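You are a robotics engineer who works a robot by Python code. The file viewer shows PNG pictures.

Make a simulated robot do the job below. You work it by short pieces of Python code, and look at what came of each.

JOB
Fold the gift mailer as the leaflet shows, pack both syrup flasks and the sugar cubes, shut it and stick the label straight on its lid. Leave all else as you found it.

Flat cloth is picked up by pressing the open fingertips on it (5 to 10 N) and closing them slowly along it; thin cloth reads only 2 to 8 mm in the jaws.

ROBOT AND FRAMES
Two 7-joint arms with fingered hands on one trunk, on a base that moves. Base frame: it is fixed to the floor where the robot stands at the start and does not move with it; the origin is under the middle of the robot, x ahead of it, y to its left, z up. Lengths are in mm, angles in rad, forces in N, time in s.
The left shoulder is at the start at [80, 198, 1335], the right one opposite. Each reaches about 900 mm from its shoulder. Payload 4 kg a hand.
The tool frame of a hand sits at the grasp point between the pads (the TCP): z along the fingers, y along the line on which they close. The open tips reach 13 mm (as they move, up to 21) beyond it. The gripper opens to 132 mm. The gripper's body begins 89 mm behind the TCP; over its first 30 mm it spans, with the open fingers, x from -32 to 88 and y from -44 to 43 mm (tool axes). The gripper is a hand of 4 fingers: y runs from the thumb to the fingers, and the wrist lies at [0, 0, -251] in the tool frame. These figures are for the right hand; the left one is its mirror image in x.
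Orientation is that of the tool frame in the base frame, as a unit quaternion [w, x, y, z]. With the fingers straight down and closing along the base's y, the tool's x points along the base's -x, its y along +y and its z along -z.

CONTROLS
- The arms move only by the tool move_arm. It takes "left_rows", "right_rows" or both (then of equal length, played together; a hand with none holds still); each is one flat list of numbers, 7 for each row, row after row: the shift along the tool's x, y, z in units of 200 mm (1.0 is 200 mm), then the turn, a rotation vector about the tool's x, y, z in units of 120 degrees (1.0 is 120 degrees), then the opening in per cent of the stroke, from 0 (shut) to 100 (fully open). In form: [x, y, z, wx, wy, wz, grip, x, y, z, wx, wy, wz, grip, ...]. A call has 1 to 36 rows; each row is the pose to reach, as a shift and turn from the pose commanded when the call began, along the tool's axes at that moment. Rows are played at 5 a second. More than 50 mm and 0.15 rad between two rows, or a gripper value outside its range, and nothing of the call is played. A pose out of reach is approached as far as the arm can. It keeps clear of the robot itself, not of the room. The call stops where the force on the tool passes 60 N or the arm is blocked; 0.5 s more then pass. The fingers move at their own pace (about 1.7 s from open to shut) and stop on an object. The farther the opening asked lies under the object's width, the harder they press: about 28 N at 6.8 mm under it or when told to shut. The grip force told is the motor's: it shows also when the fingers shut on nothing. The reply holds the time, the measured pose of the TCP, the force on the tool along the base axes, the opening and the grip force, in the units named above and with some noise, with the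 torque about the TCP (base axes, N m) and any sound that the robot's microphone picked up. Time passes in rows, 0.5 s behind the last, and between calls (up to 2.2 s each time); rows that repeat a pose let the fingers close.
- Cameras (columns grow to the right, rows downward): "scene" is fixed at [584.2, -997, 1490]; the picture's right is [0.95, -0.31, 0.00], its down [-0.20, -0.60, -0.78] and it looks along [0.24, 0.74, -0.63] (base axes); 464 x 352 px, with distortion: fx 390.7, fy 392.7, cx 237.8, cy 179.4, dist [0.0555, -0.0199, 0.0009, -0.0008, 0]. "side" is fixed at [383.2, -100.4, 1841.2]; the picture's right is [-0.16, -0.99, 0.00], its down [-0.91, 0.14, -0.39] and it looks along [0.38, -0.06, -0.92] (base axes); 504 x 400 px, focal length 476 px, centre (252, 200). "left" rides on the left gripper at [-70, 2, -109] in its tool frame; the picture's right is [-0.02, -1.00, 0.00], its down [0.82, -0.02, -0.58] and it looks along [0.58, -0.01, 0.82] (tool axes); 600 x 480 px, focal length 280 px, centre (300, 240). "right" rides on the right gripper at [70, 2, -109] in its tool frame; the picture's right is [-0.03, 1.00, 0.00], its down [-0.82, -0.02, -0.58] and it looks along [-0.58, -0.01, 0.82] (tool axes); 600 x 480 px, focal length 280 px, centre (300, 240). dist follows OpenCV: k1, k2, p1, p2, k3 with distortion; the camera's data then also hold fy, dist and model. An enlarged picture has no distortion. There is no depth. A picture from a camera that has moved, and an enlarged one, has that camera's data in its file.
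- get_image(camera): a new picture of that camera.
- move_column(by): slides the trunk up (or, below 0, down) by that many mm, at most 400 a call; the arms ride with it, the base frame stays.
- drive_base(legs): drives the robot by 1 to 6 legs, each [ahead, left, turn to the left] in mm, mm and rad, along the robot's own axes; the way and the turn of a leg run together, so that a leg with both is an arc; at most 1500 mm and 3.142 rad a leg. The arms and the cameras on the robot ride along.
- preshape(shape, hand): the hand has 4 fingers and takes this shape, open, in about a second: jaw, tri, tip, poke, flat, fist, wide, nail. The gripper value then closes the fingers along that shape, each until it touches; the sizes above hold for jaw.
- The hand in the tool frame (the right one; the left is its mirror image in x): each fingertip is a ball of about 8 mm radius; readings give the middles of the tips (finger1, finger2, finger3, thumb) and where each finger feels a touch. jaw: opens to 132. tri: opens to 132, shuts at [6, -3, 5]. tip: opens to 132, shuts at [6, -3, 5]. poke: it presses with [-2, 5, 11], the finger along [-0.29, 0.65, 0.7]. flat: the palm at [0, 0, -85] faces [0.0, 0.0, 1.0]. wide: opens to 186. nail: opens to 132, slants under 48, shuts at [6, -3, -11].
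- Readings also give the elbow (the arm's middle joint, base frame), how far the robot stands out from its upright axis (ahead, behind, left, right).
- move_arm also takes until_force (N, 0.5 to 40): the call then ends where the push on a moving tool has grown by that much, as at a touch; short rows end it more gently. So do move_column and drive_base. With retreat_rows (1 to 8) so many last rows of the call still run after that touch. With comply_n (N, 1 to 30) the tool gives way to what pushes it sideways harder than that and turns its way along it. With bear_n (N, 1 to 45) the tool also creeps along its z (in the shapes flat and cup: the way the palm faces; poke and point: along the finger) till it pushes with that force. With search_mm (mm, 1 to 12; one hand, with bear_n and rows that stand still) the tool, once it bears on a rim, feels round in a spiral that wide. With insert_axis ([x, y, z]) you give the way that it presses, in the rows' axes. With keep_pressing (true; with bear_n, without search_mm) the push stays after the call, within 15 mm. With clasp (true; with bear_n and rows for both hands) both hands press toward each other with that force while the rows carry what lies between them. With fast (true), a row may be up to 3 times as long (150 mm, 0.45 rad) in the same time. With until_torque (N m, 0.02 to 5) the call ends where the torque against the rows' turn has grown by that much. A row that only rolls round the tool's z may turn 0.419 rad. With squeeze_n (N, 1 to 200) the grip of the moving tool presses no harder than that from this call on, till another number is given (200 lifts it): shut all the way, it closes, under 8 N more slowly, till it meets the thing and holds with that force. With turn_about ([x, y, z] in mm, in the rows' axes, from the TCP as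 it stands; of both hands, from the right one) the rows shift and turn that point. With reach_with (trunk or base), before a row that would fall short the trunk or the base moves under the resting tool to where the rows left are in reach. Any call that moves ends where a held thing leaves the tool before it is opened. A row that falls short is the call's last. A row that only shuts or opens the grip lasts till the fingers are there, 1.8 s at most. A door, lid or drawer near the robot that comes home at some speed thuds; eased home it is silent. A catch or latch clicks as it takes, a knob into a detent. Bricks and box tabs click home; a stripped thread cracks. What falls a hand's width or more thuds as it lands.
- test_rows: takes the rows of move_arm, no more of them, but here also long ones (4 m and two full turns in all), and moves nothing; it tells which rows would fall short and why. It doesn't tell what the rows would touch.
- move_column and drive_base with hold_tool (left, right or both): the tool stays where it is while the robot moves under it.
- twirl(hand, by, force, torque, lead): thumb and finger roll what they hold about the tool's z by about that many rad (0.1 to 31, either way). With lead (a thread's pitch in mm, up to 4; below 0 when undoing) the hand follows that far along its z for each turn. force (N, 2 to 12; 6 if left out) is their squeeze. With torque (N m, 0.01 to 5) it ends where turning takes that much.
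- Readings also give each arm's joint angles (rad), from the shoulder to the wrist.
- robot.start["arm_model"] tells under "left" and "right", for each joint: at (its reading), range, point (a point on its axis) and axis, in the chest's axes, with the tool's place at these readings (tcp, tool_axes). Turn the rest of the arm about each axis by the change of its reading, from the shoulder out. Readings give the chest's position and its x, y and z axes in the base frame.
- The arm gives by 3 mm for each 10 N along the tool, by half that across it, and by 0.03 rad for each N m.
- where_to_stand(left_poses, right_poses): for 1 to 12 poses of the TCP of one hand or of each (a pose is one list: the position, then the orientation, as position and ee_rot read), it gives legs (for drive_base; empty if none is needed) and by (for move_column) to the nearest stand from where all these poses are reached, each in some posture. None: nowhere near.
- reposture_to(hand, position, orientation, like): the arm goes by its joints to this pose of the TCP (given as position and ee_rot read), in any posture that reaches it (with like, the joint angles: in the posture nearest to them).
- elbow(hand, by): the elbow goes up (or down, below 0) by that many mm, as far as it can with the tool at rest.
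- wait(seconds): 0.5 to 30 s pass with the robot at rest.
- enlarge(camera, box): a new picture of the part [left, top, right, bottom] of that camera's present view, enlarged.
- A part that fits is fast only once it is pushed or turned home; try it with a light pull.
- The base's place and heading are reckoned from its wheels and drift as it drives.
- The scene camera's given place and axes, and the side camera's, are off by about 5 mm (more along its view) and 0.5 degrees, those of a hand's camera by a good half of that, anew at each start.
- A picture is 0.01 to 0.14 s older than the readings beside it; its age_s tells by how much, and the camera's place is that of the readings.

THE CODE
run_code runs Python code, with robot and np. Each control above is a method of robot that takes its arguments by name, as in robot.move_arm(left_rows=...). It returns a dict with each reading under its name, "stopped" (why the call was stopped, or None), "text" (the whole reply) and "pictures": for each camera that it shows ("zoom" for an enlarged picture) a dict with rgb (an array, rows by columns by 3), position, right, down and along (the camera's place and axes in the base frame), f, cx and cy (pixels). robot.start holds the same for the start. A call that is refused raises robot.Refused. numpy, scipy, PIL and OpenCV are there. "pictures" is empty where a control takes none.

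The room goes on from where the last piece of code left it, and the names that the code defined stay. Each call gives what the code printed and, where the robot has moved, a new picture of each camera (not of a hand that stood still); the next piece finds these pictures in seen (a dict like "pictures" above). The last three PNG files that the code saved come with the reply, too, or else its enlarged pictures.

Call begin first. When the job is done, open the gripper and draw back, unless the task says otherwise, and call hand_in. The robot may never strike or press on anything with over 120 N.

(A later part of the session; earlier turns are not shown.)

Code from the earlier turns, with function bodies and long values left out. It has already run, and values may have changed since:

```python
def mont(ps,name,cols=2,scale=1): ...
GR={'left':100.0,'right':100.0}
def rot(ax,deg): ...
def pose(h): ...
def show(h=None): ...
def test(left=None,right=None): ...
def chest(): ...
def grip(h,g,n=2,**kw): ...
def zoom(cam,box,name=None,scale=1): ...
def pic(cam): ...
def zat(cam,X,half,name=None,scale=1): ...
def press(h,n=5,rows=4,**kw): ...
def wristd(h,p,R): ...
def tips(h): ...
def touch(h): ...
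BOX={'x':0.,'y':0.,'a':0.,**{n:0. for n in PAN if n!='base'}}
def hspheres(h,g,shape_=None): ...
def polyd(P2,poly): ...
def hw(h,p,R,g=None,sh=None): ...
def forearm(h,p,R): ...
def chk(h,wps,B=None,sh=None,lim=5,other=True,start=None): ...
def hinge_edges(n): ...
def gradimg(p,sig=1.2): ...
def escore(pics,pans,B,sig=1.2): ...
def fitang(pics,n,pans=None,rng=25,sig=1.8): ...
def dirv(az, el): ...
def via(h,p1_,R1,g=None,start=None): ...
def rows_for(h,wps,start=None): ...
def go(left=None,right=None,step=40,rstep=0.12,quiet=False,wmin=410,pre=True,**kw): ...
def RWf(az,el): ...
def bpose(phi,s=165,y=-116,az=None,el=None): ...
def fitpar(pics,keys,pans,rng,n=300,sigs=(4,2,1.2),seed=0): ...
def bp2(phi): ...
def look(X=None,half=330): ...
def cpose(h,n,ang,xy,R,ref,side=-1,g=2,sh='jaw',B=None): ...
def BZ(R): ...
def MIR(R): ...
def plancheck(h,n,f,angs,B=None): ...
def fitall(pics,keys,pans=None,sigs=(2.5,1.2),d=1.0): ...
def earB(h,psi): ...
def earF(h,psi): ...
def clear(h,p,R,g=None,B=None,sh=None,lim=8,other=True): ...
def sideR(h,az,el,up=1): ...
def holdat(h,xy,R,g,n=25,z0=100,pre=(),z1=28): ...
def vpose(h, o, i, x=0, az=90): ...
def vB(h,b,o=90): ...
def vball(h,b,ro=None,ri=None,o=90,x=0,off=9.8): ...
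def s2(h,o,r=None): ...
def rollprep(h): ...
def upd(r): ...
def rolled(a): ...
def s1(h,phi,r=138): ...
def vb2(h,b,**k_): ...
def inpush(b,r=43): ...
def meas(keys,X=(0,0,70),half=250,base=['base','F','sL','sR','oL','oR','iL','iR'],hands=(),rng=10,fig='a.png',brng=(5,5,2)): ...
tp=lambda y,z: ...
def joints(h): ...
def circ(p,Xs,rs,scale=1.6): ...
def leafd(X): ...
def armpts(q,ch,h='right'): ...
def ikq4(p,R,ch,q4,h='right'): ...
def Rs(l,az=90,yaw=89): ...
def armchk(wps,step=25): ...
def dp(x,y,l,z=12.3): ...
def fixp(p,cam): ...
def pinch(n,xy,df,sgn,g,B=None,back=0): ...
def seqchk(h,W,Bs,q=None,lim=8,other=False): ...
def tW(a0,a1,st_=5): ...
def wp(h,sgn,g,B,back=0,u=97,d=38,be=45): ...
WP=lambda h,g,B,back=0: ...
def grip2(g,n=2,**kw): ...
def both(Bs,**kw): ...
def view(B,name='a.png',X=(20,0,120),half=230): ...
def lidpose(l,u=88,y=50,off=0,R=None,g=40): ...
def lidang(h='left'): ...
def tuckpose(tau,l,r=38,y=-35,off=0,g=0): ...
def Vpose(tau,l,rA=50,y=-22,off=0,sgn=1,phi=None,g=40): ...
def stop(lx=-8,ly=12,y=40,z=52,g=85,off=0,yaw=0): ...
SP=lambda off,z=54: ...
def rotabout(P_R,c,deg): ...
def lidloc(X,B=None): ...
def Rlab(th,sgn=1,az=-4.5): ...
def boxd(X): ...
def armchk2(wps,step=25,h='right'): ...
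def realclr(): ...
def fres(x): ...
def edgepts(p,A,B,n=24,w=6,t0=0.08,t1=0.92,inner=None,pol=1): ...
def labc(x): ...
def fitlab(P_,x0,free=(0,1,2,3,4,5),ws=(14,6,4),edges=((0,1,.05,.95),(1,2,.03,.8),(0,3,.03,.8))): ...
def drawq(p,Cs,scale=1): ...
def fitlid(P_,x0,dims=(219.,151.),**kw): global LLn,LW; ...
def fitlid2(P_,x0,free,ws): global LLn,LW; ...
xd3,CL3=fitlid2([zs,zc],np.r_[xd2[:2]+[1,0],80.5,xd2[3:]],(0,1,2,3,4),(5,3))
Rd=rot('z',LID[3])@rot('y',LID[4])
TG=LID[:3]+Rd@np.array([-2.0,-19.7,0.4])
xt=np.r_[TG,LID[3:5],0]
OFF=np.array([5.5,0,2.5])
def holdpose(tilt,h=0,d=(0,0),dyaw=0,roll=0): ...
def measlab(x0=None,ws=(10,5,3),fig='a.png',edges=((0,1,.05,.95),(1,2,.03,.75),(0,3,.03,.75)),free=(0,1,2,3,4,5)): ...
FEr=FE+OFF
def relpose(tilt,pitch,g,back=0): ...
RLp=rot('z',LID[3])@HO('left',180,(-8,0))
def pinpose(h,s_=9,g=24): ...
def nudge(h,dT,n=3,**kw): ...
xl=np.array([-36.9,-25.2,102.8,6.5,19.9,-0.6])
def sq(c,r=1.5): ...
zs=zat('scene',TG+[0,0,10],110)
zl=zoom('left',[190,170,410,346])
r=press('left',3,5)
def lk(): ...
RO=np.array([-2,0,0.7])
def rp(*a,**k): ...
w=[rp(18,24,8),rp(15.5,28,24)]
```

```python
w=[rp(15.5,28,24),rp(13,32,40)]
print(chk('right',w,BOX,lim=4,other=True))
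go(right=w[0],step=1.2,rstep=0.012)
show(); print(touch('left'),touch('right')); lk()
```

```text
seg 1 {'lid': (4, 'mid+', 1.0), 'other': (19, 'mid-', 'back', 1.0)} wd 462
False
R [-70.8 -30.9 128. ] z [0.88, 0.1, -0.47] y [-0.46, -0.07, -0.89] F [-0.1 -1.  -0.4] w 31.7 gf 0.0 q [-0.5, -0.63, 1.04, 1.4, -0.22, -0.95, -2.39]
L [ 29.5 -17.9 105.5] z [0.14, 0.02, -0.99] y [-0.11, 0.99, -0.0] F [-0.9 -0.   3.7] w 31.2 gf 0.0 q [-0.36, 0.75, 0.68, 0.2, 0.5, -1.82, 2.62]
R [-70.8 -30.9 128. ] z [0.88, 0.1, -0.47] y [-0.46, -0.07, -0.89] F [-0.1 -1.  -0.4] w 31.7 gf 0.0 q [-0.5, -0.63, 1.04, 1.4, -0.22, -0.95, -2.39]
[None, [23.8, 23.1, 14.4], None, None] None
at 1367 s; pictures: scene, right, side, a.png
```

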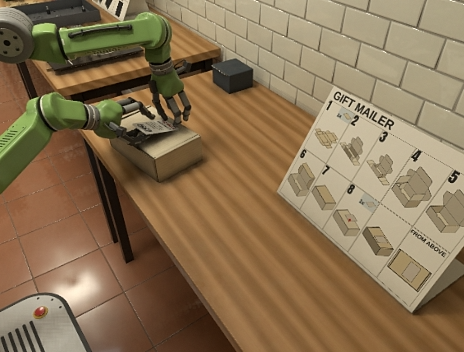

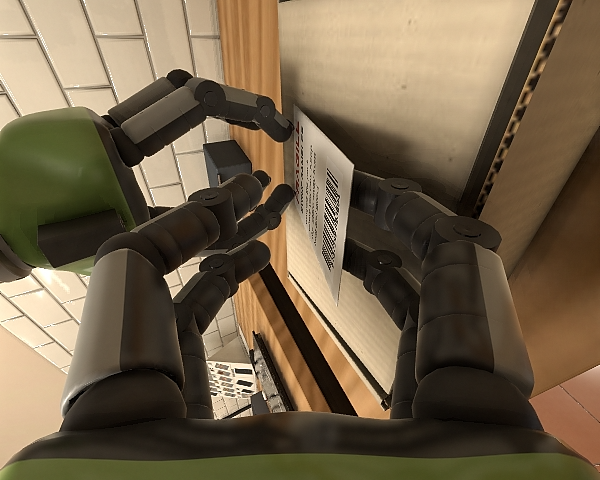

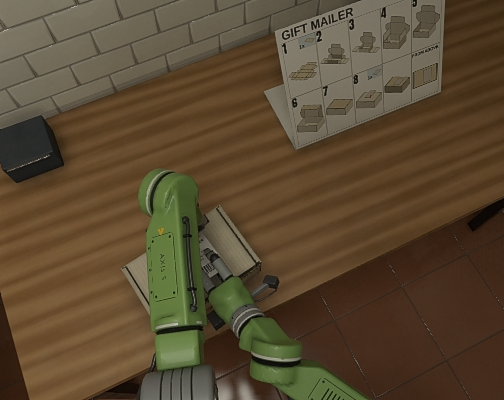

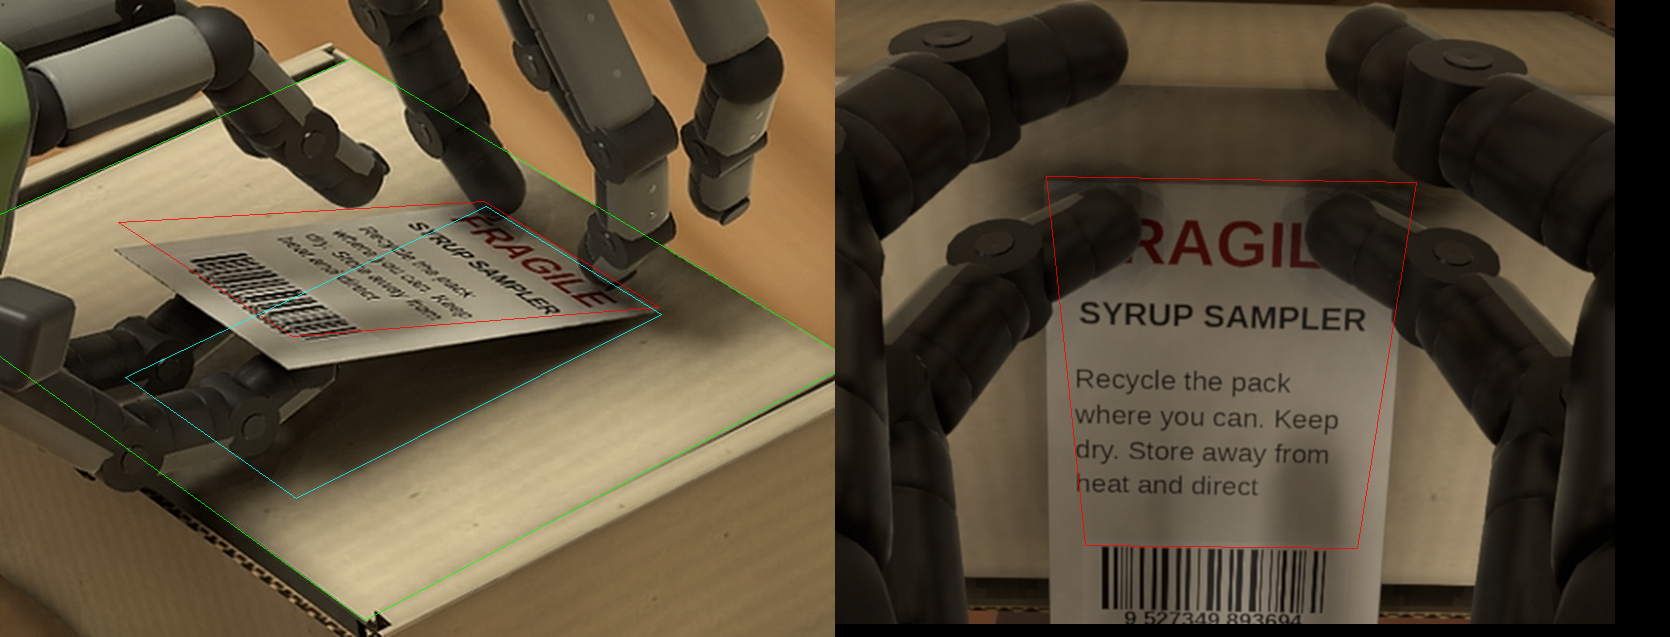

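```python
go(right=rp(13,32,40),step=1.2,rstep=0.012)
show(); print(touch('left'),touch('right')); lk()
for t in tips('right'): print(((t-FEr)@Rd).round(1))
for b in (6,12,20,30,45):
    p,R,g=rp(13,32,40,back=b); print(b,clear('right',p,R,g,BOX,None,10,False))
```

```text
R [-69.6 -28.4 133.5] z [0.84, 0.1, -0.53] y [-0.52, -0.08, -0.85] F [-0.4 -0.7 -0.1] w 51.8 gf 0.0 q [-0.49, -0.61, 1.1, 1.37, -0.11, -1.06, -2.42]
L [ 29.2 -17.6 104. ] z [0.14, 0.02, -0.99] y [-0.11, 0.99, -0.0] F [ 0.9 -0.7  2.6] w 31.2 gf 0.1 q [-0.36, 0.74, 0.68, 0.2, 0.5, -1.81, 2.62]
R [-69.6 -28.4 133.5] z [0.84, 0.1, -0.53] y [-0.52, -0.08, -0.85] F [-0.4 -0.7 -0.1] w 51.8 gf 0.0 q [-0.49, -0.61, 1.1, 1.37, -0.11, -1.06, -2.42]
[None, [23.6, 24.1, 15.9], None, None] None
[-104.3  -16.2   19.2]
[-104.3   18.3   18.8]
[-67.4  21.4  77. ]
[-66.8 -16.2  76.7]
6 {'F': (7, 'mid+'), 'lid': (4, 'mid+'), 'tuck': (4, 'mid+')}
12 {'F': (4, 'mid+'), 'lid': (5, 'mid+'), 'tuck': (5, 'mid+')}
20 {'F': (2, 'mid+'), 'lid': (8, 'dist+'), 'tuck': (8, 'dist+')}
30 {'F': (6, 'dist+')}
45 {'F': (9, 'dist+')}
at 1369 s; pictures: scene, right, side, a.png
```

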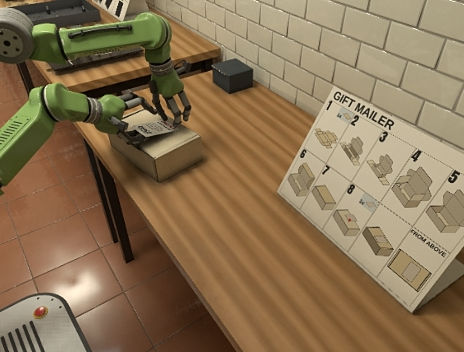

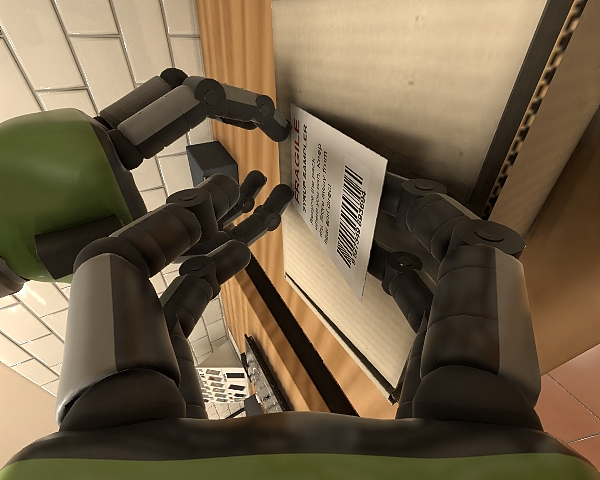

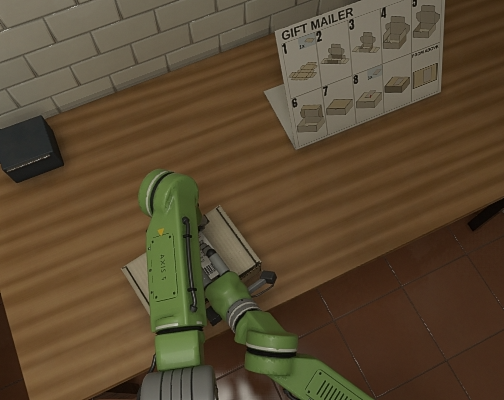

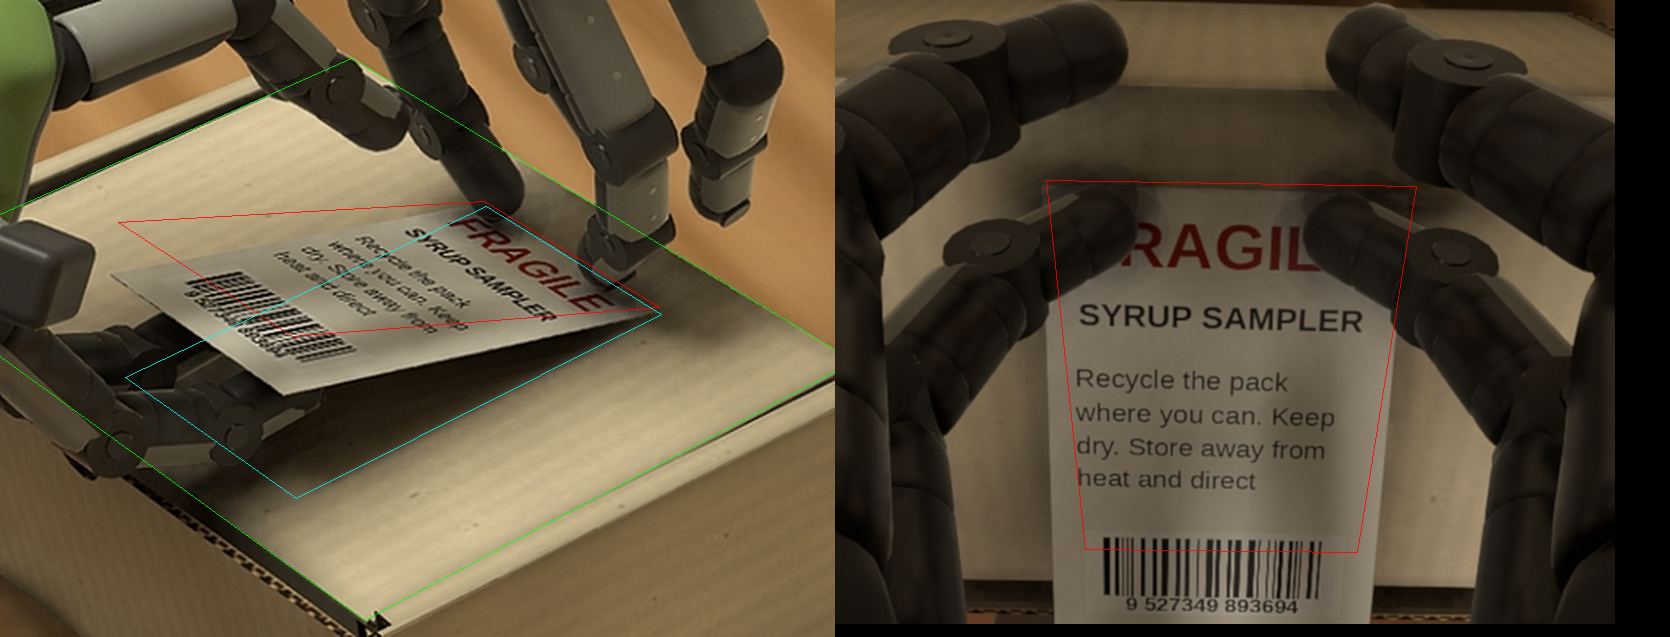

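```python
nudge('right',Rd@np.array([-9,0,0.0]),n=9)
show('left'); print(touch('left'),touch('right')); lk()
for t in tips('right'): print(((t-FEr)@Rd).round(1))
```

```text
R [-77.9 -28.4 131. ] z [0.84, 0.1, -0.53] y [-0.52, -0.08, -0.85] F [ 0.5  0.  -0.7] w 51.9 gf 0.0 q [-0.51, -0.64, 1.1, 1.4, -0.12, -1.07, -2.4]
L [ 29.8 -18.  104.5] z [0.14, 0.01, -0.99] y [-0.11, 0.99, -0.0] F [ 0.4 -0.6  3.7] w 30.9 gf 0.1 q [-0.36, 0.75, 0.68, 0.2, 0.5, -1.81, 2.62]
[None, [22.7, 22.5, 13.7], [23.2, -23.1, 13.6], None] None
[-112.6  -15.3   16.9]
[-112.7   19.2   16.5]
[-75.8  22.5  74.7]
[-75.1 -15.1  74.5]
at 1371 s; pictures: scene, right, side, a.png
```

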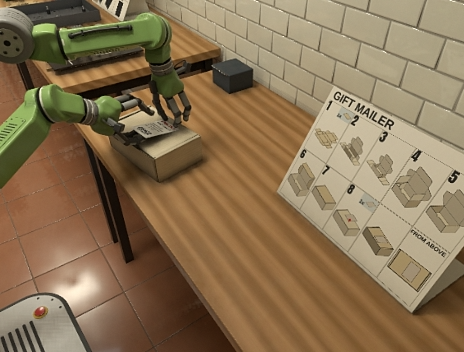

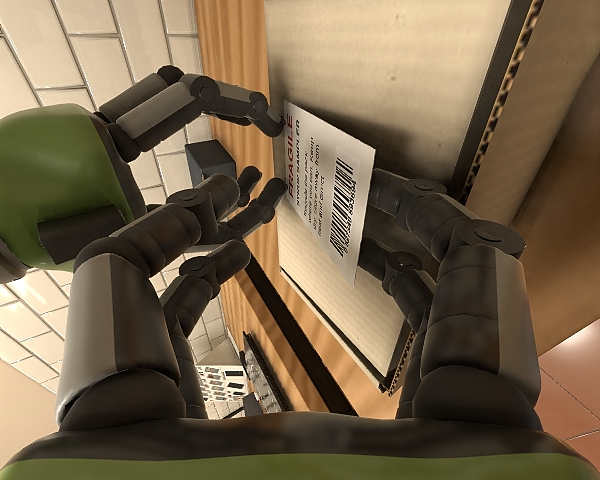

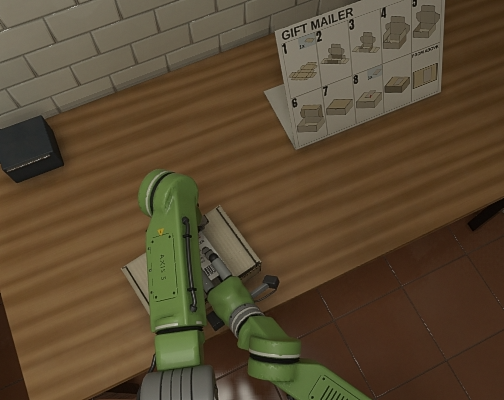

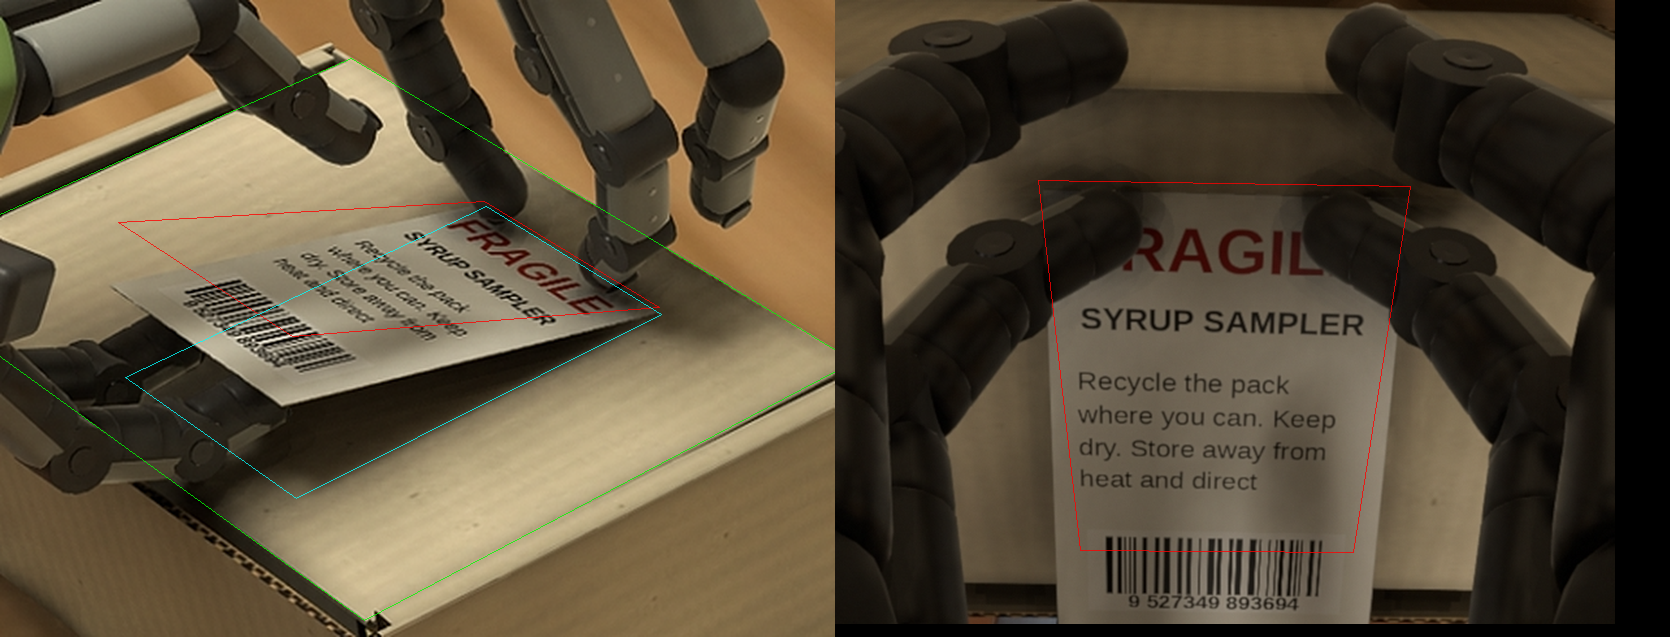

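```python
nudge('right',Rd@np.array([-15,0,3.5]),n=15)
show('left'); print(touch('left'),touch('right')); lk()
for t in tips('right'): print(((t-FEr)@Rd).round(1))
```

```text
R [-93.  -30.3 135.2] z [0.84, 0.1, -0.53] y [-0.52, -0.08, -0.85] F [-0.9  0.  -0.4] w 51.9 gf 0.1 q [-0.52, -0.7, 1.11, 1.45, -0.13, -1.09, -2.38]
L [ 29.3 -17.2 102.5] z [0.14, 0.02, -0.99] y [-0.11, 0.99, -0.0] F [-0.6 -0.4  2.6] w 31.3 gf 0.0 q [-0.36, 0.75, 0.68, 0.2, 0.5, -1.81, 2.62]
[None, [22.6, 23.9, 15.0], [22.5, -22.8, 14.9], None] None
[-127.7  -15.4   21.5]
[-127.7   19.1   21.1]
[-90.8  22.2  79.3]
[-90.2 -15.4  79. ]
at 1374 s; pictures: scene, right, side, a.png
```

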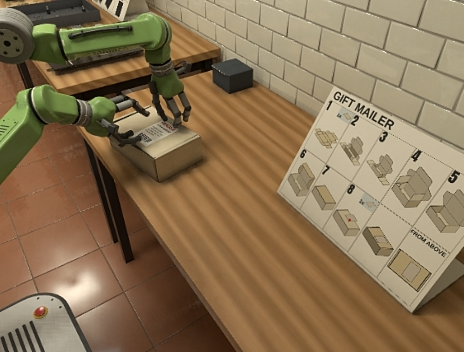

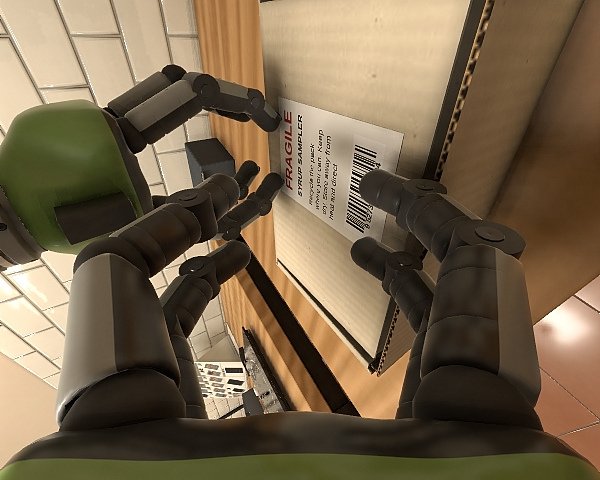

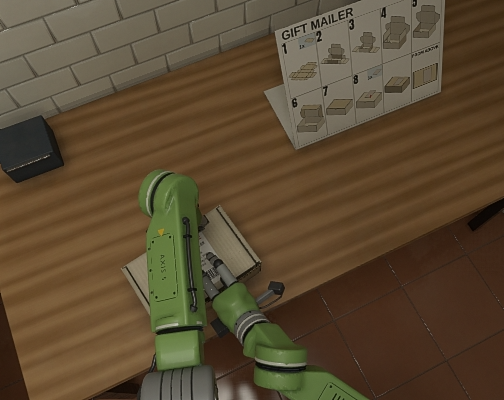

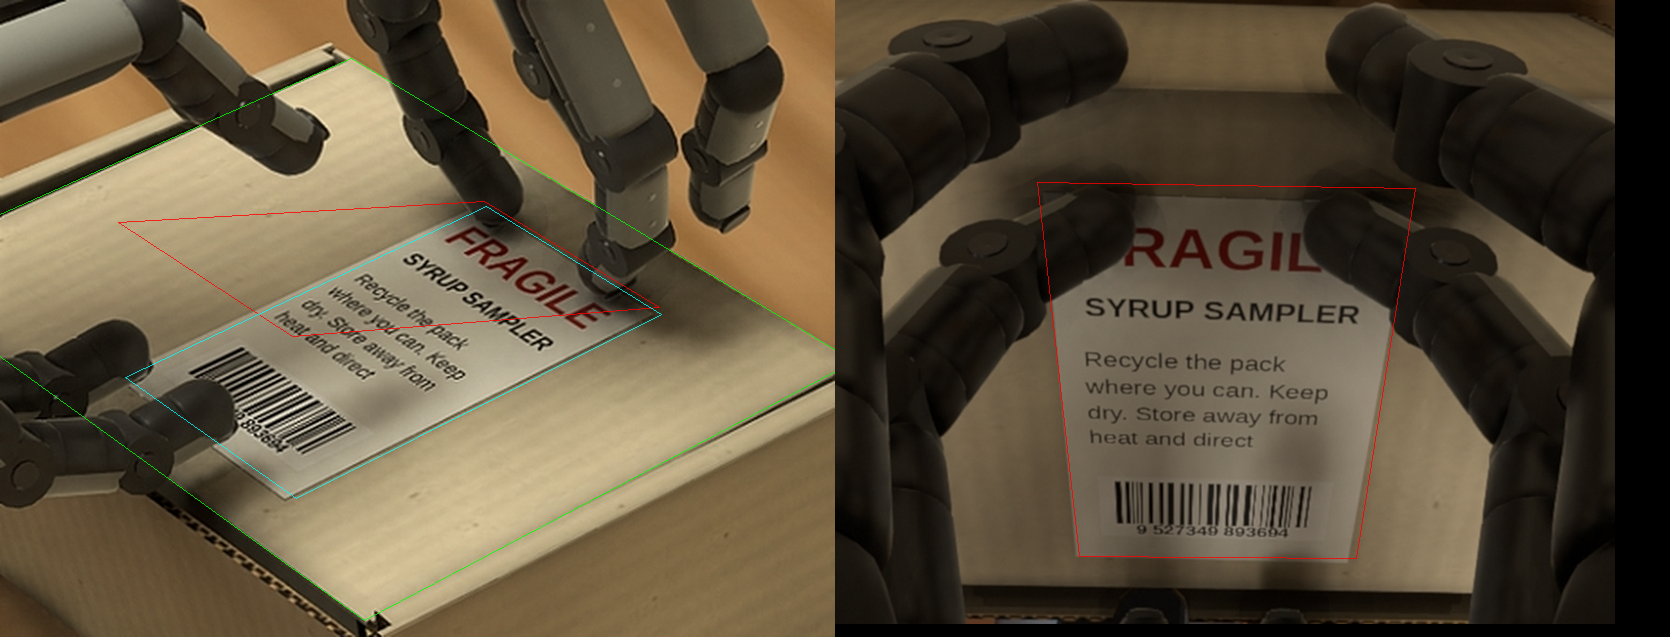

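```python
p,R=pose('right')
w=[(p+[-12,-5,25],R,40),(p+[-10,-110,45],R,40)]
print(chk('right',w,BOX,lim=4,other=True)); 
go(right=w,step=12); realclr()
p,R=pose('left')
nudge('left',[0,0,12],n=4)
w=[(p+[0,0,35],R,24),(p+[12,70,45],R,24)]
go(left=w,step=15)
x,fe=measlab(x0=xt,edges=((0,1,.05,.95),(1,2,.05,.95),(0,3,.05,.95),(2,3,.05,.95)))
```

```text
seg 1 {} wd 334
False
Traceback (most recent call last):
  File "code221", line 4, in <module>
    go(right=w,step=12); realclr()
    ~~^^^^^^^^^^^^^^^^^
  File "code43", line 22, in go
    if min(d)<min(wmin,d0-3): raise RuntimeError(f'{h} wrist too near {min(d):.0f}')
                              ^^^^^^^^^^^^^^^^^^^^^^^^^^^^^^^^^^^^^^^^^^^^^^^^^^^^^^
RuntimeError: right wrist too near 334
at 1374 s; pictures: none, as the robot has not moved
```

```python
p,R=pose('right'); print(wristd('right',p,R), chest()[0])
for dy,dx,dz,pit in [(-60,0,30,8),(-110,20,40,15),(-160,40,40,25),(-200,50,30,35)]:
    R2=rot('y',pit)@R; print(dy,wristd('right',p+[dx,dy,dz],R2).round())
w=[(p+[-5,-8,20],R,40),(p+[5,-60,30],rot('y',8)@R,40),(p+[25,-120,35],rot('y',18)@R,40),(p+[50,-200,30],rot('y',35)@R,40)]
print(chk('right',w,BOX,lim=6,other=True)); test(right=w); print(armchk2(w))
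```

```text
441.5443400308194 [-639.5   -0.4  483.8]
Traceback (most recent call last):
  File "code222", line 3, in <module>
    R2=rot('y',pit)@R; print(dy,wristd('right',p+[dx,dy,dz],R2).round())
                                ^^^^^^^^^^^^^^^^^^^^^^^^^^^^^^^^^^^^^
AttributeError: 'float' object has no attribute 'round'
at 1374 s; pictures: none, as the robot has not moved
```

```python
for dy,dx,dz,pit in [(-60,0,30,8),(-110,20,40,15),(-160,40,40,25),(-200,50,30,35)]:
    R2=rot('y',pit)@R; print(dy,round(wristd('right',p+[dx,dy,dz],R2)))
w=[(p+[-3,-8,20],R,40),(p+[15,-50,28],rot('y',8)@R,40),(p+[55,-120,30],rot('y',18)@R,40),(p+[100,-210,20],rot('y',35)@R,40)]
print([round(wristd('right',a,b)) for a,b,c in w])
print(chk('right',w,BOX,lim=6,other=True)); test(right=w); print(armchk2(w))
```

```text
-60 407
-110 366
-160 388
-200 436
[425, 423, 396, 487]
  seg 0 {'other': (27, 'mid-', 'back', 1.0)} wd 425
  seg 1 {'other': (19, 'mid-', 'back', 1.0)} wd 422
  seg 2 {'other': (24, 'mid-', 'back', 0.1)} wd 396
  seg 3 {} wd 396
False
every row is in reach
right fingertips at the last pose, as now bent (base frame): [[763.0, -247.0, 934.0], [748.0, -215.0, 936.0], [805.0, -189.0, 964.0], [821.0, -221.0, 961.0]]
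ikerr 0.0 margin 0.36 wd 346..487 box arm 220 hand 22 table arm 151 hand 109 q6min 1.16 [ 0.1  0.2  0.9  1.   0.9 -2.1 -2.6]
None
at 1374 s; pictures: scene, side
```

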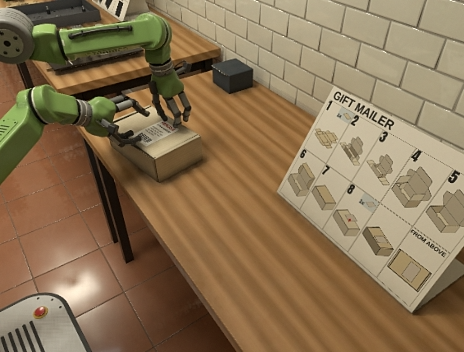

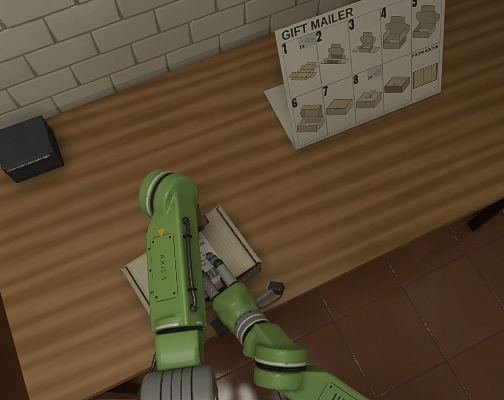

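```python
nudge('right',Rd@np.array([-8,0,10]),n=4)
p,R=pose('left')
nudge('left',[0,0,12],n=4)
w=[(p+[4,4,35],R,24),(p+[15,80,45],R,24)]
print(chk('left',w,BOX,lim=6,other=True))
go(left=w,step=15)
E4=((0,1,.05,.95),(1,2,.05,.95),(0,3,.05,.95),(2,3,.05,.95))
x,fe=measlab(x0=xt,edges=((0,1,.05,.95),(1,2,.05,.75),(0,3,.05,.65)))
```

```text
R [-101.6  -30.1  144.8] z [0.84, 0.1, -0.53] y [-0.52, -0.08, -0.85] F [ 0.4 -0.3  0.1] w 51.9 gf 0.1 q [-0.54, -0.73, 1.13, 1.48, -0.13, -1.12, -2.37]
L [ 30.2 -18.9 111.3] z [0.14, 0.01, -0.99] y [-0.11, 0.99, -0.0] F [-0.3  0.5  0.1] w 31.2 gf 0.0 q [-0.36, 0.75, 0.7, 0.19, 0.51, -1.83, 2.63]
True
L [ 42.6  64.5 149.9] z [0.14, 0.01, -0.99] y [-0.11, 0.99, -0.0] F [-0.9 -0.2  0.2] w 31.1 gf 0.1 q [-0.22, 0.67, 0.89, 0.18, 0.58, -1.94, 2.54]
label [-42.3 -25.1  81.2   6.   -1.9   0. ] rms 0.18 143
far corners in lid frame [[-1.7, 38.2, 1.2], [-2.5, -37.1, 1.2]] mid [-2.1  0.5  1.2] dyaw -0.6 centre [-2.1  1.1  0.8]
at 1379 s; pictures: scene, right, left, side, a.png
```

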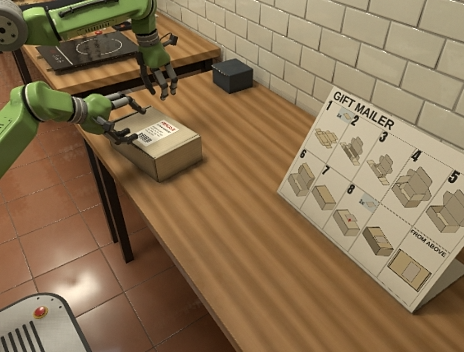

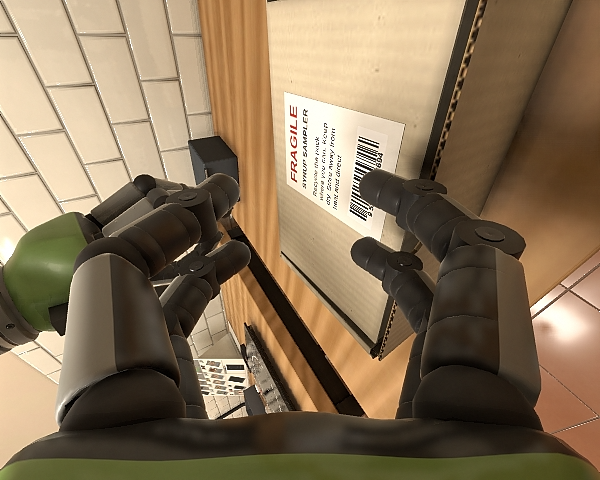

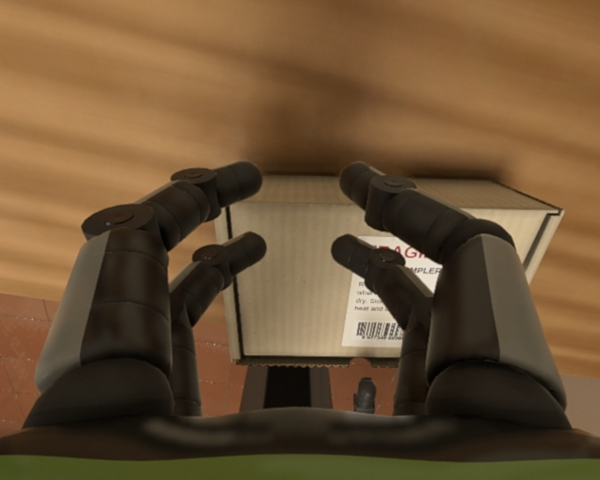

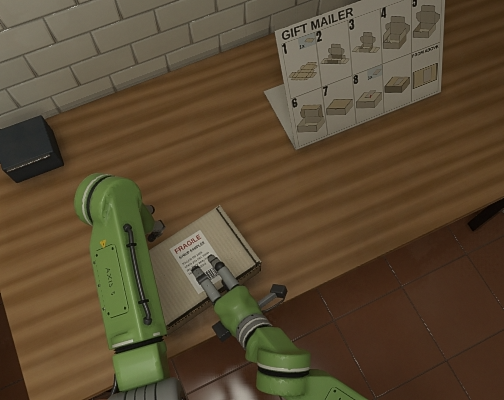

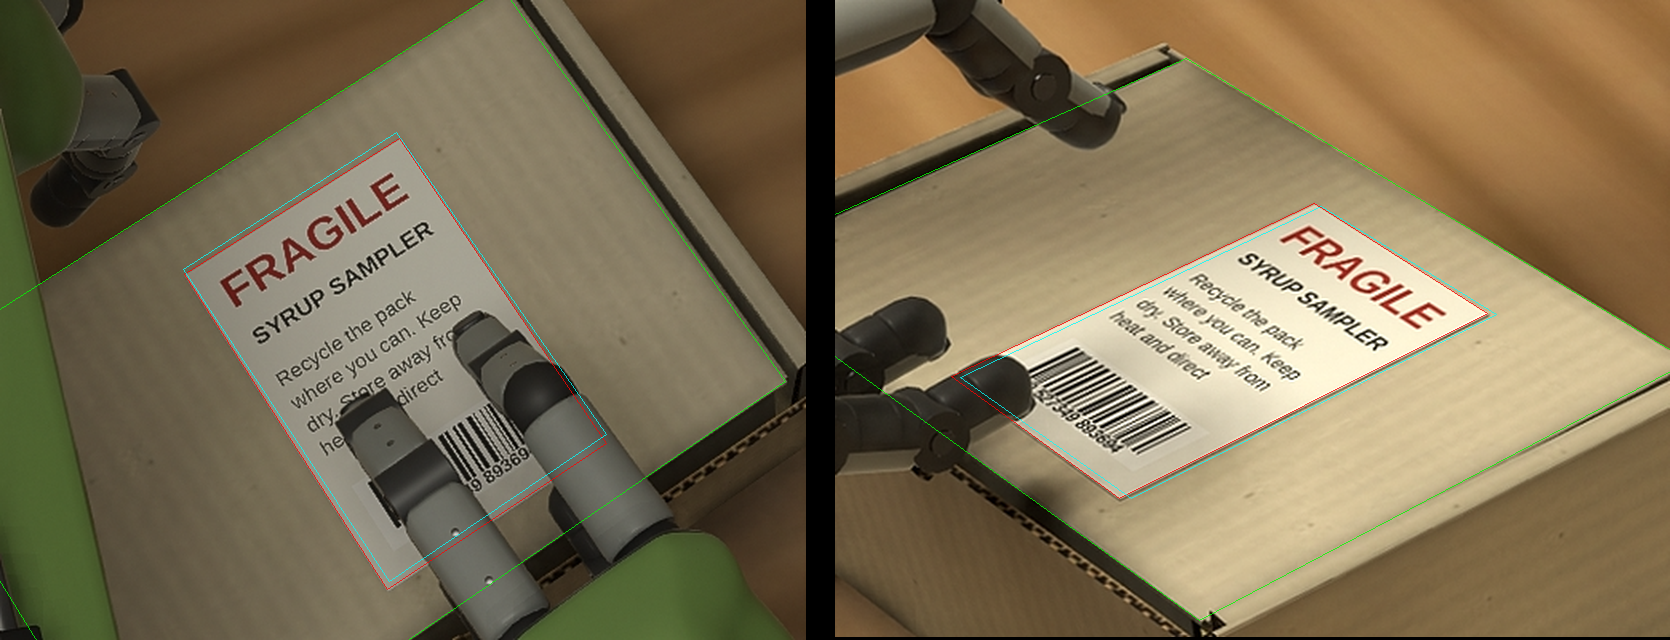

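```python
p,R=pose('right')
w=[(p+[25,-15,15],rot('y',8)@R,40),(p+[60,-60,18],rot('y',20)@R,40),(p+[100,-130,15],rot('y',35)@R,40),(p+[90,-240,5],rot('y',50)@R,40)]
print([round(wristd('right',a,b)) for a,b,c in w])
print(chk('right',w,BOX,lim=10,other=True)); test(right=w); print(armchk2(w))
```

```text
[437, 454, 474, 533]
True
every row is in reach
right fingertips at the last pose, as now bent (base frame): [[752.0, -284.0, 936.0], [738.0, -251.0, 940.0], [800.0, -224.0, 950.0], [815.0, -256.0, 946.0]]
ikerr 0.0 margin 0.50 wd 356..533 box arm 218 hand 21 table arm 155 hand 108 q6min 1.26 [ 0.2  0.4  0.9  0.7  1.  -2.3 -2.5]
None
at 1379 s; pictures: scene, side
```

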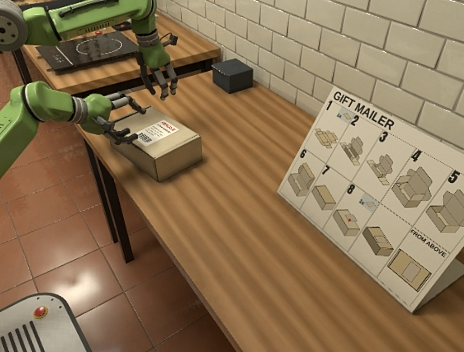

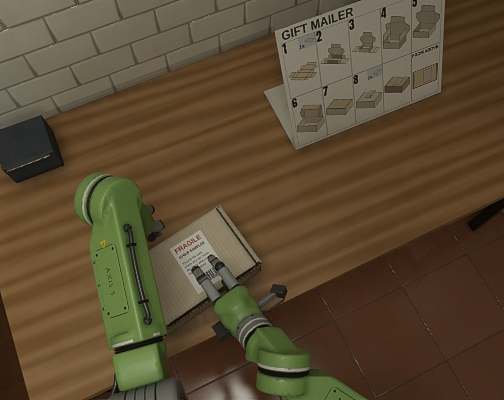

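```python
go(right=w,step=18)
x,fe=measlab(x0=xt,edges=E4)
XL0=x.copy(); print(chest()[0])
```

```text
R [ -10.5 -272.2  150.3] z [0.13, 0.1, -0.99] y [-0.99, -0.08, -0.14] F [ 0.1  0.2 -0.4] w 52.2 gf 0.1 q [0.17, 0.31, 1.18, 0.38, 0.88, -2.18, -2.62]
label [-42.4 -25.2  81.3   6.   -1.9   0. ] rms 0.23 192
far corners in lid frame [[-1.8, 38.1, 1.3], [-2.6, -37.2, 1.3]] mid [-2.2  0.5  1.3] dyaw -0.62 centre [-2.2  1.1  0.9]
[-637.4   -0.5  484.5]
at 1384 s; pictures: scene, right, side, a.png
```

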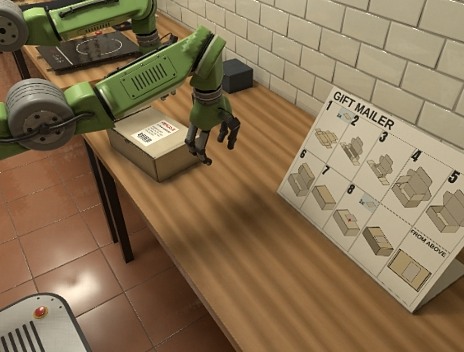

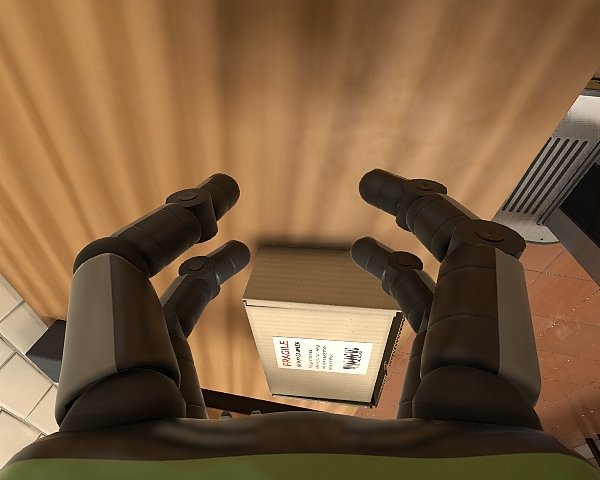

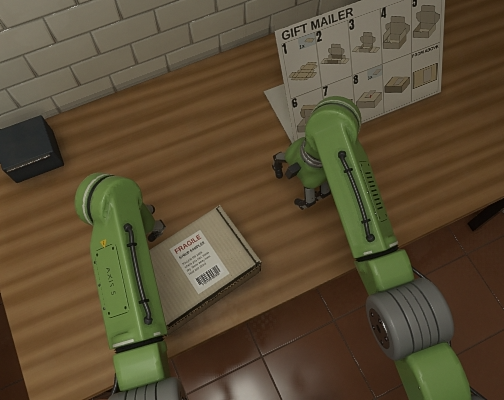

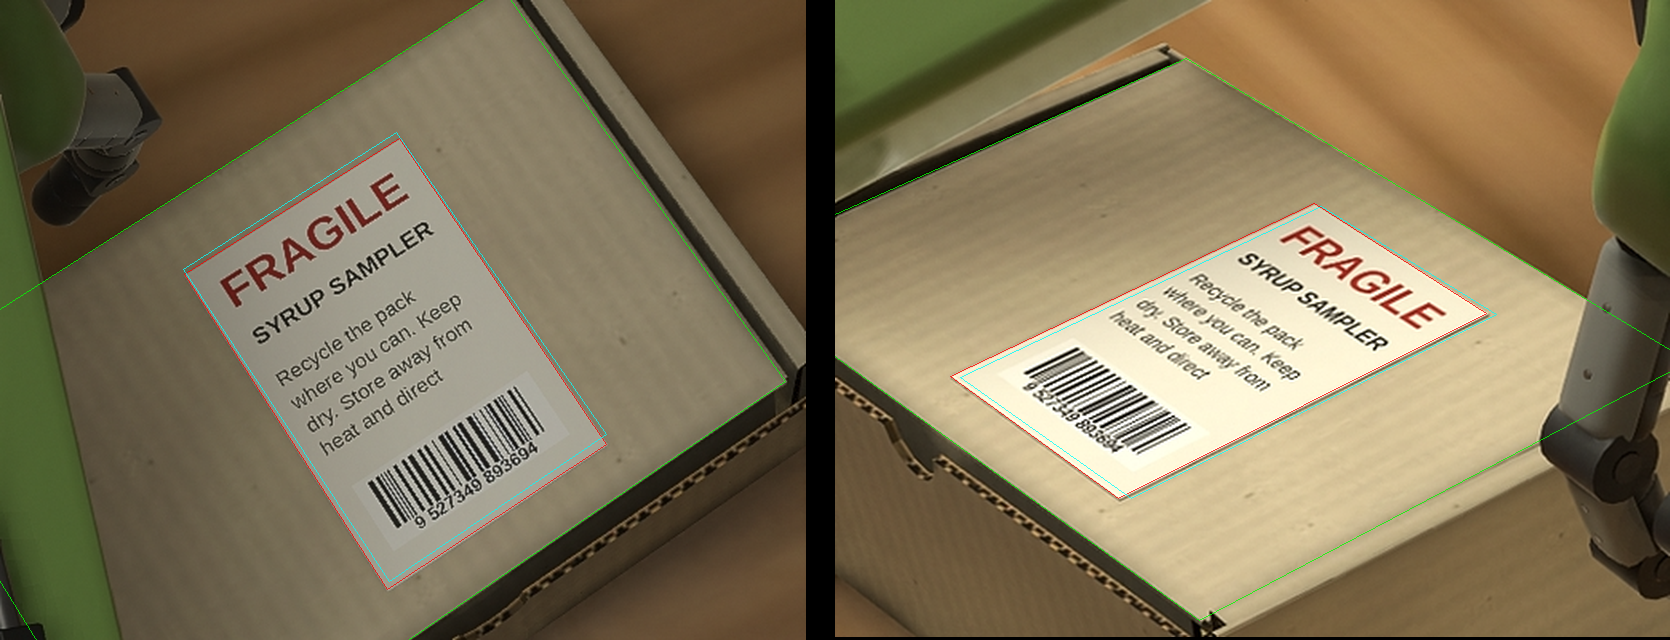

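```python
ay=rot('z',6.3)@np.array([0,1.,0])
RLq=rot(ay,6.1)@RLp; print(RLq[:,2].round(3),RLq[:,1].round(3))
Rl=rot('z',6.2)@rot('y',-1.9); CL=XL0[:3]+OFF+[-2.5,-1,2]
def pp(s,h,g=24,t=0): return (CL+Rl@np.array([s,t,h+13.]),RLq,g)
w=[(pp(0,45)[0]+[15,20,0],RLq,24),pp(0,8)]
print(chk('left',w,BOX,lim=4,other=True)); test(left=w+[pp(30,0),pp(-30,0)])
go(left=w,step=15)
r=go(left=pp(0,-6),step=1.2,until_force=2.5); print(touch('left'))
r=press('left',8,10); print(r['text'][-600:]); print(touch('left'))
for t in tips('left'): print(((t-CL)@Rl).round(1))
lk()
```

```text
[ 0.  0. -1.] [-0.1  1.   0. ]
True
every row is in reach
left fingertips at the last pose, as now bent (base frame): [[646.0, -17.0, 892.0], [614.0, -33.0, 890.0], [635.0, -76.0, 891.0], [668.0, -60.0, 891.0]]
L [-41.  -28.  108.3] z [0.03, 0.01, -1.0] y [-0.12, 0.99, 0.0] F [-0.3 -0.2 -0.3] w 31.1 gf 0.1 q [-0.4, 0.5, 1.07, 0.08, 0.64, -1.98, 2.76]
  STOPPED: stopped in row 11 (left hand): the force on the tool changed by as much as was asked; the commanded pose now lies on the row's line, as far along as the tool got
L [-39.4 -25.   97.2] z [0.03, 0.01, -1.0] y [-0.12, 0.99, 0.0] F [-0.3 -0.2  1. ] w 32.6 gf 0.1 q [-0.4, 0.5, 1.04, 0.08, 0.62, -1.96, 2.74]
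None
L [-39.6 -25.3  97.1] z [0.04, 0.0, -1.0] y [-0.12, 0.99, -0.0] F [-2.   0.5  8.5] w 31.9 gf 0.2 q [-0.4, 0.5, 1.04, 0.09, 0.62, -1.95, 2.73]
t_width: 52.2
right_grip_force: 0.0
right_shape: jaw
right_fingertips: [[17.3, 34.9, 6.0], [-17.2, 34.7, 6.2], [-19.3, -34.3, 5.0], [18.3, -33.8, 5.7]]
right_joint angles: [0.171, 0.323, 1.168, 0.375, 0.878, -2.173, -2.618]
right_elbow: [451.5, -335.8, 1146.6]
left joints allow a turn about the tool's z of: [5.934, -0.175]
trunk travel left (down, up): [-692.0, 148.0]
robot x, y, heading: [90.5, -214.0, 0.328]
stands out: [699.0, 275.0, 286.0, 371.0]
chest position: [93.9, -213.7, 1283.6]
chest axes: [[0.9454, 0.3258, -0.0016], [-0.3258, 0.9454, 0.0008], [0.0018, -0.0002, 1.0]]
stops so far: 6
[[-18.3, 23.4, 14.9], [18.8, 23.6, 15.3], [18.5, -23.2, 14.4], None]
[18.1 25.6  5.8]
[-17.3  24.5   6.5]
[-17.6 -21.9   6.7]
[ 18.9 -21.3   6.9]
at 1392 s; pictures: scene, left, side, a.png
```

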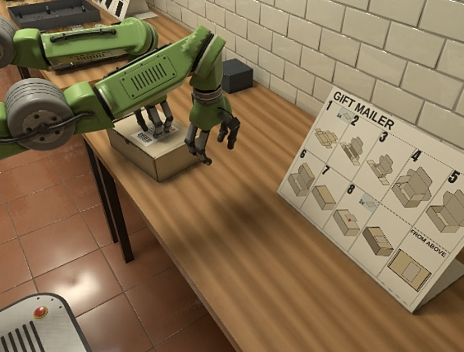

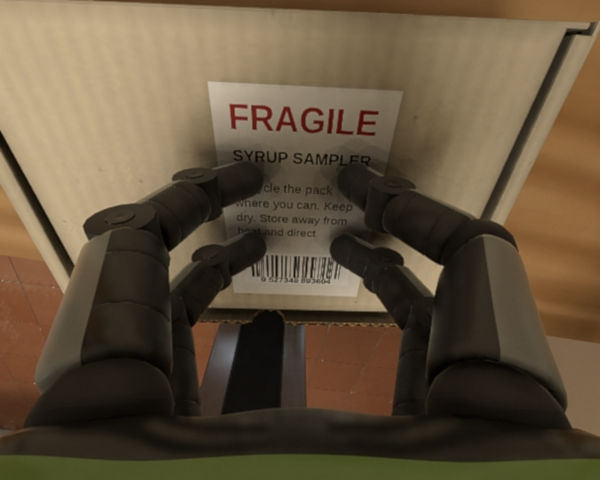

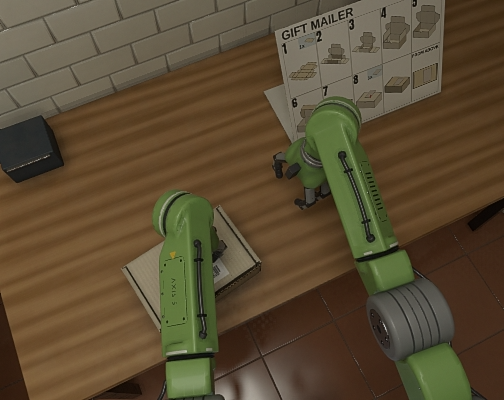

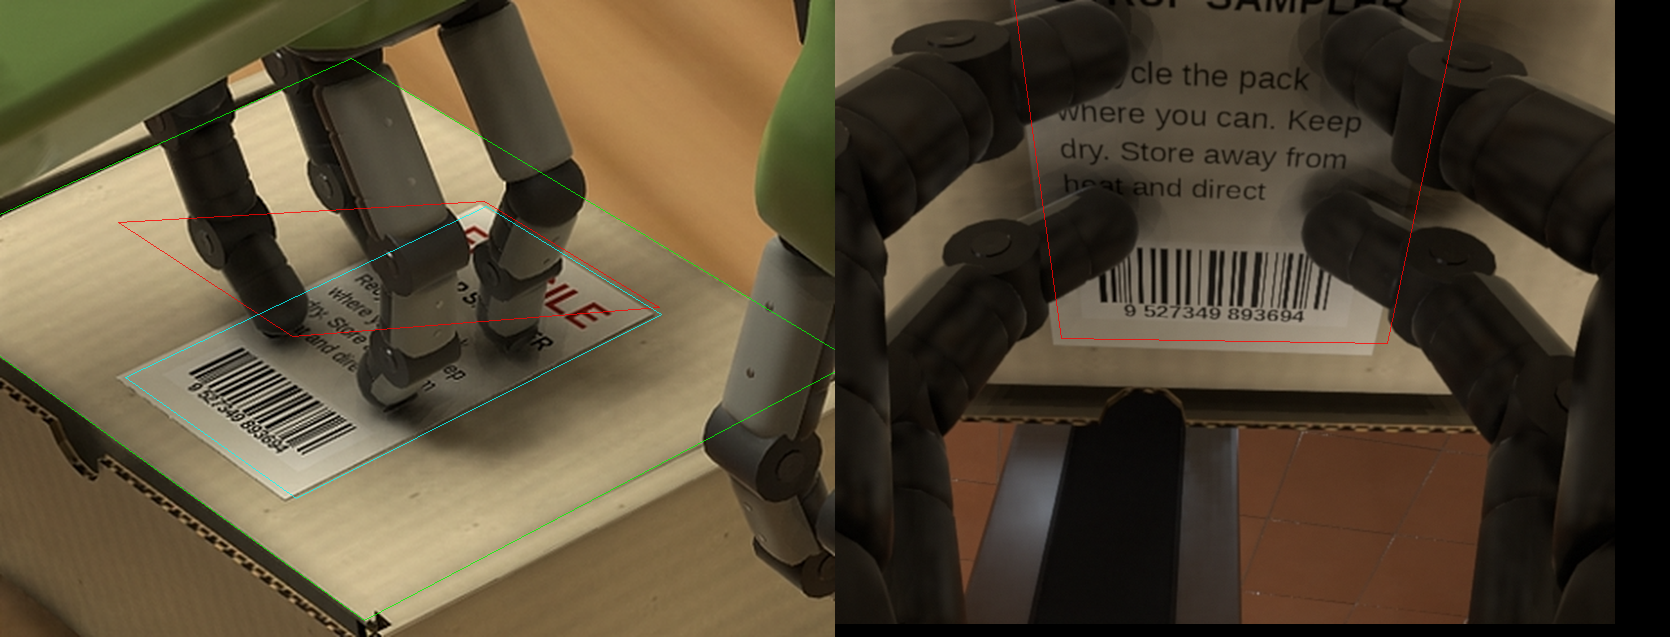

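```python
def dab(s,g=24,n=10,t=0):
    nudge('left',Rl@np.array([0,0,9.]),n=3)
    go(left=[pp(s,7,g,t)]*1,step=8,quiet=True)
    if abs(GR['left']-g)>0.1 or True: grip('left',g,3)
    r=go(left=pp(s,-8,g,t),step=1.5,until_force=2.5,quiet=True)
    r=press('left',n,9); print('  s',s,'g',g,touch('left'))
    print([((q-CL)@Rl).round(0).tolist() for q in tips('left')])
dab(29,26); z1=pic('left')['rgb'].copy()
dab(-29,26); z2=pic('left')['rgb'].copy()
mont([z1,z2],'b.png',2); lk()
```

```text
L [-39.6 -23.9 102.9] z [0.03, 0.0, -1.0] y [-0.12, 0.99, -0.0] F [0.4 0.3 0.4] w 31.8 gf 0.0 q [-0.4, 0.49, 1.07, 0.08, 0.63, -1.97, 2.74]
  STOPPED: stopped in row 7 (left hand): the force on the tool changed by as much as was asked; the commanded pose now lies on the row's line, as far along as the tool got
L [-10.5 -23.6  97.4] z [0.03, 0.01, -1.0] y [-0.11, 0.99, 0.0] F [-2.7  0.5 10.1] w 35.8 gf 0.1 q [-0.38, 0.69, 0.82, 0.07, 0.59, -1.9, 2.68]
  s 29 g 26 [[-17.8, 24.4, 14.0], [18.8, 24.8, 14.2], [19.3, -23.9, 14.1], None]
[[47.0, 24.0, 5.0], [11.0, 24.0, 6.0], [12.0, -26.0, 6.0], [48.0, -25.0, 6.0]]
L [-10.3 -22.6 102.3] z [0.03, 0.01, -1.0] y [-0.11, 0.99, 0.0] F [-0.1 -0.1 -0.5] w 33.7 gf 0.0 q [-0.37, 0.68, 0.86, 0.07, 0.6, -1.91, 2.68]
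  STOPPED: stopped in row 8 (left hand): the force on the tool changed by as much as was asked; the commanded pose now lies on the row's line, as far along as the tool got
L [-69.3 -29.7  97.4] z [0.04, -0.0, -1.0] y [-0.11, 0.99, -0.0] F [-2.3 -0.4 10.7] w 32.9 gf 0.2 q [-0.43, 0.35, 1.23, 0.06, 0.62, -1.96, 2.76]
  s -29 g 26 [[-17.8, 23.9, 14.5], [19.0, 24.7, 15.2], [19.3, -25.2, 14.9], None]
[[-12.0, 25.0, 7.0], [-48.0, 25.0, 8.0], [-48.0, -25.0, 7.0], [-10.0, -25.0, 7.0]]
at 1406 s; pictures: scene, left, side, b.png, a.png
```

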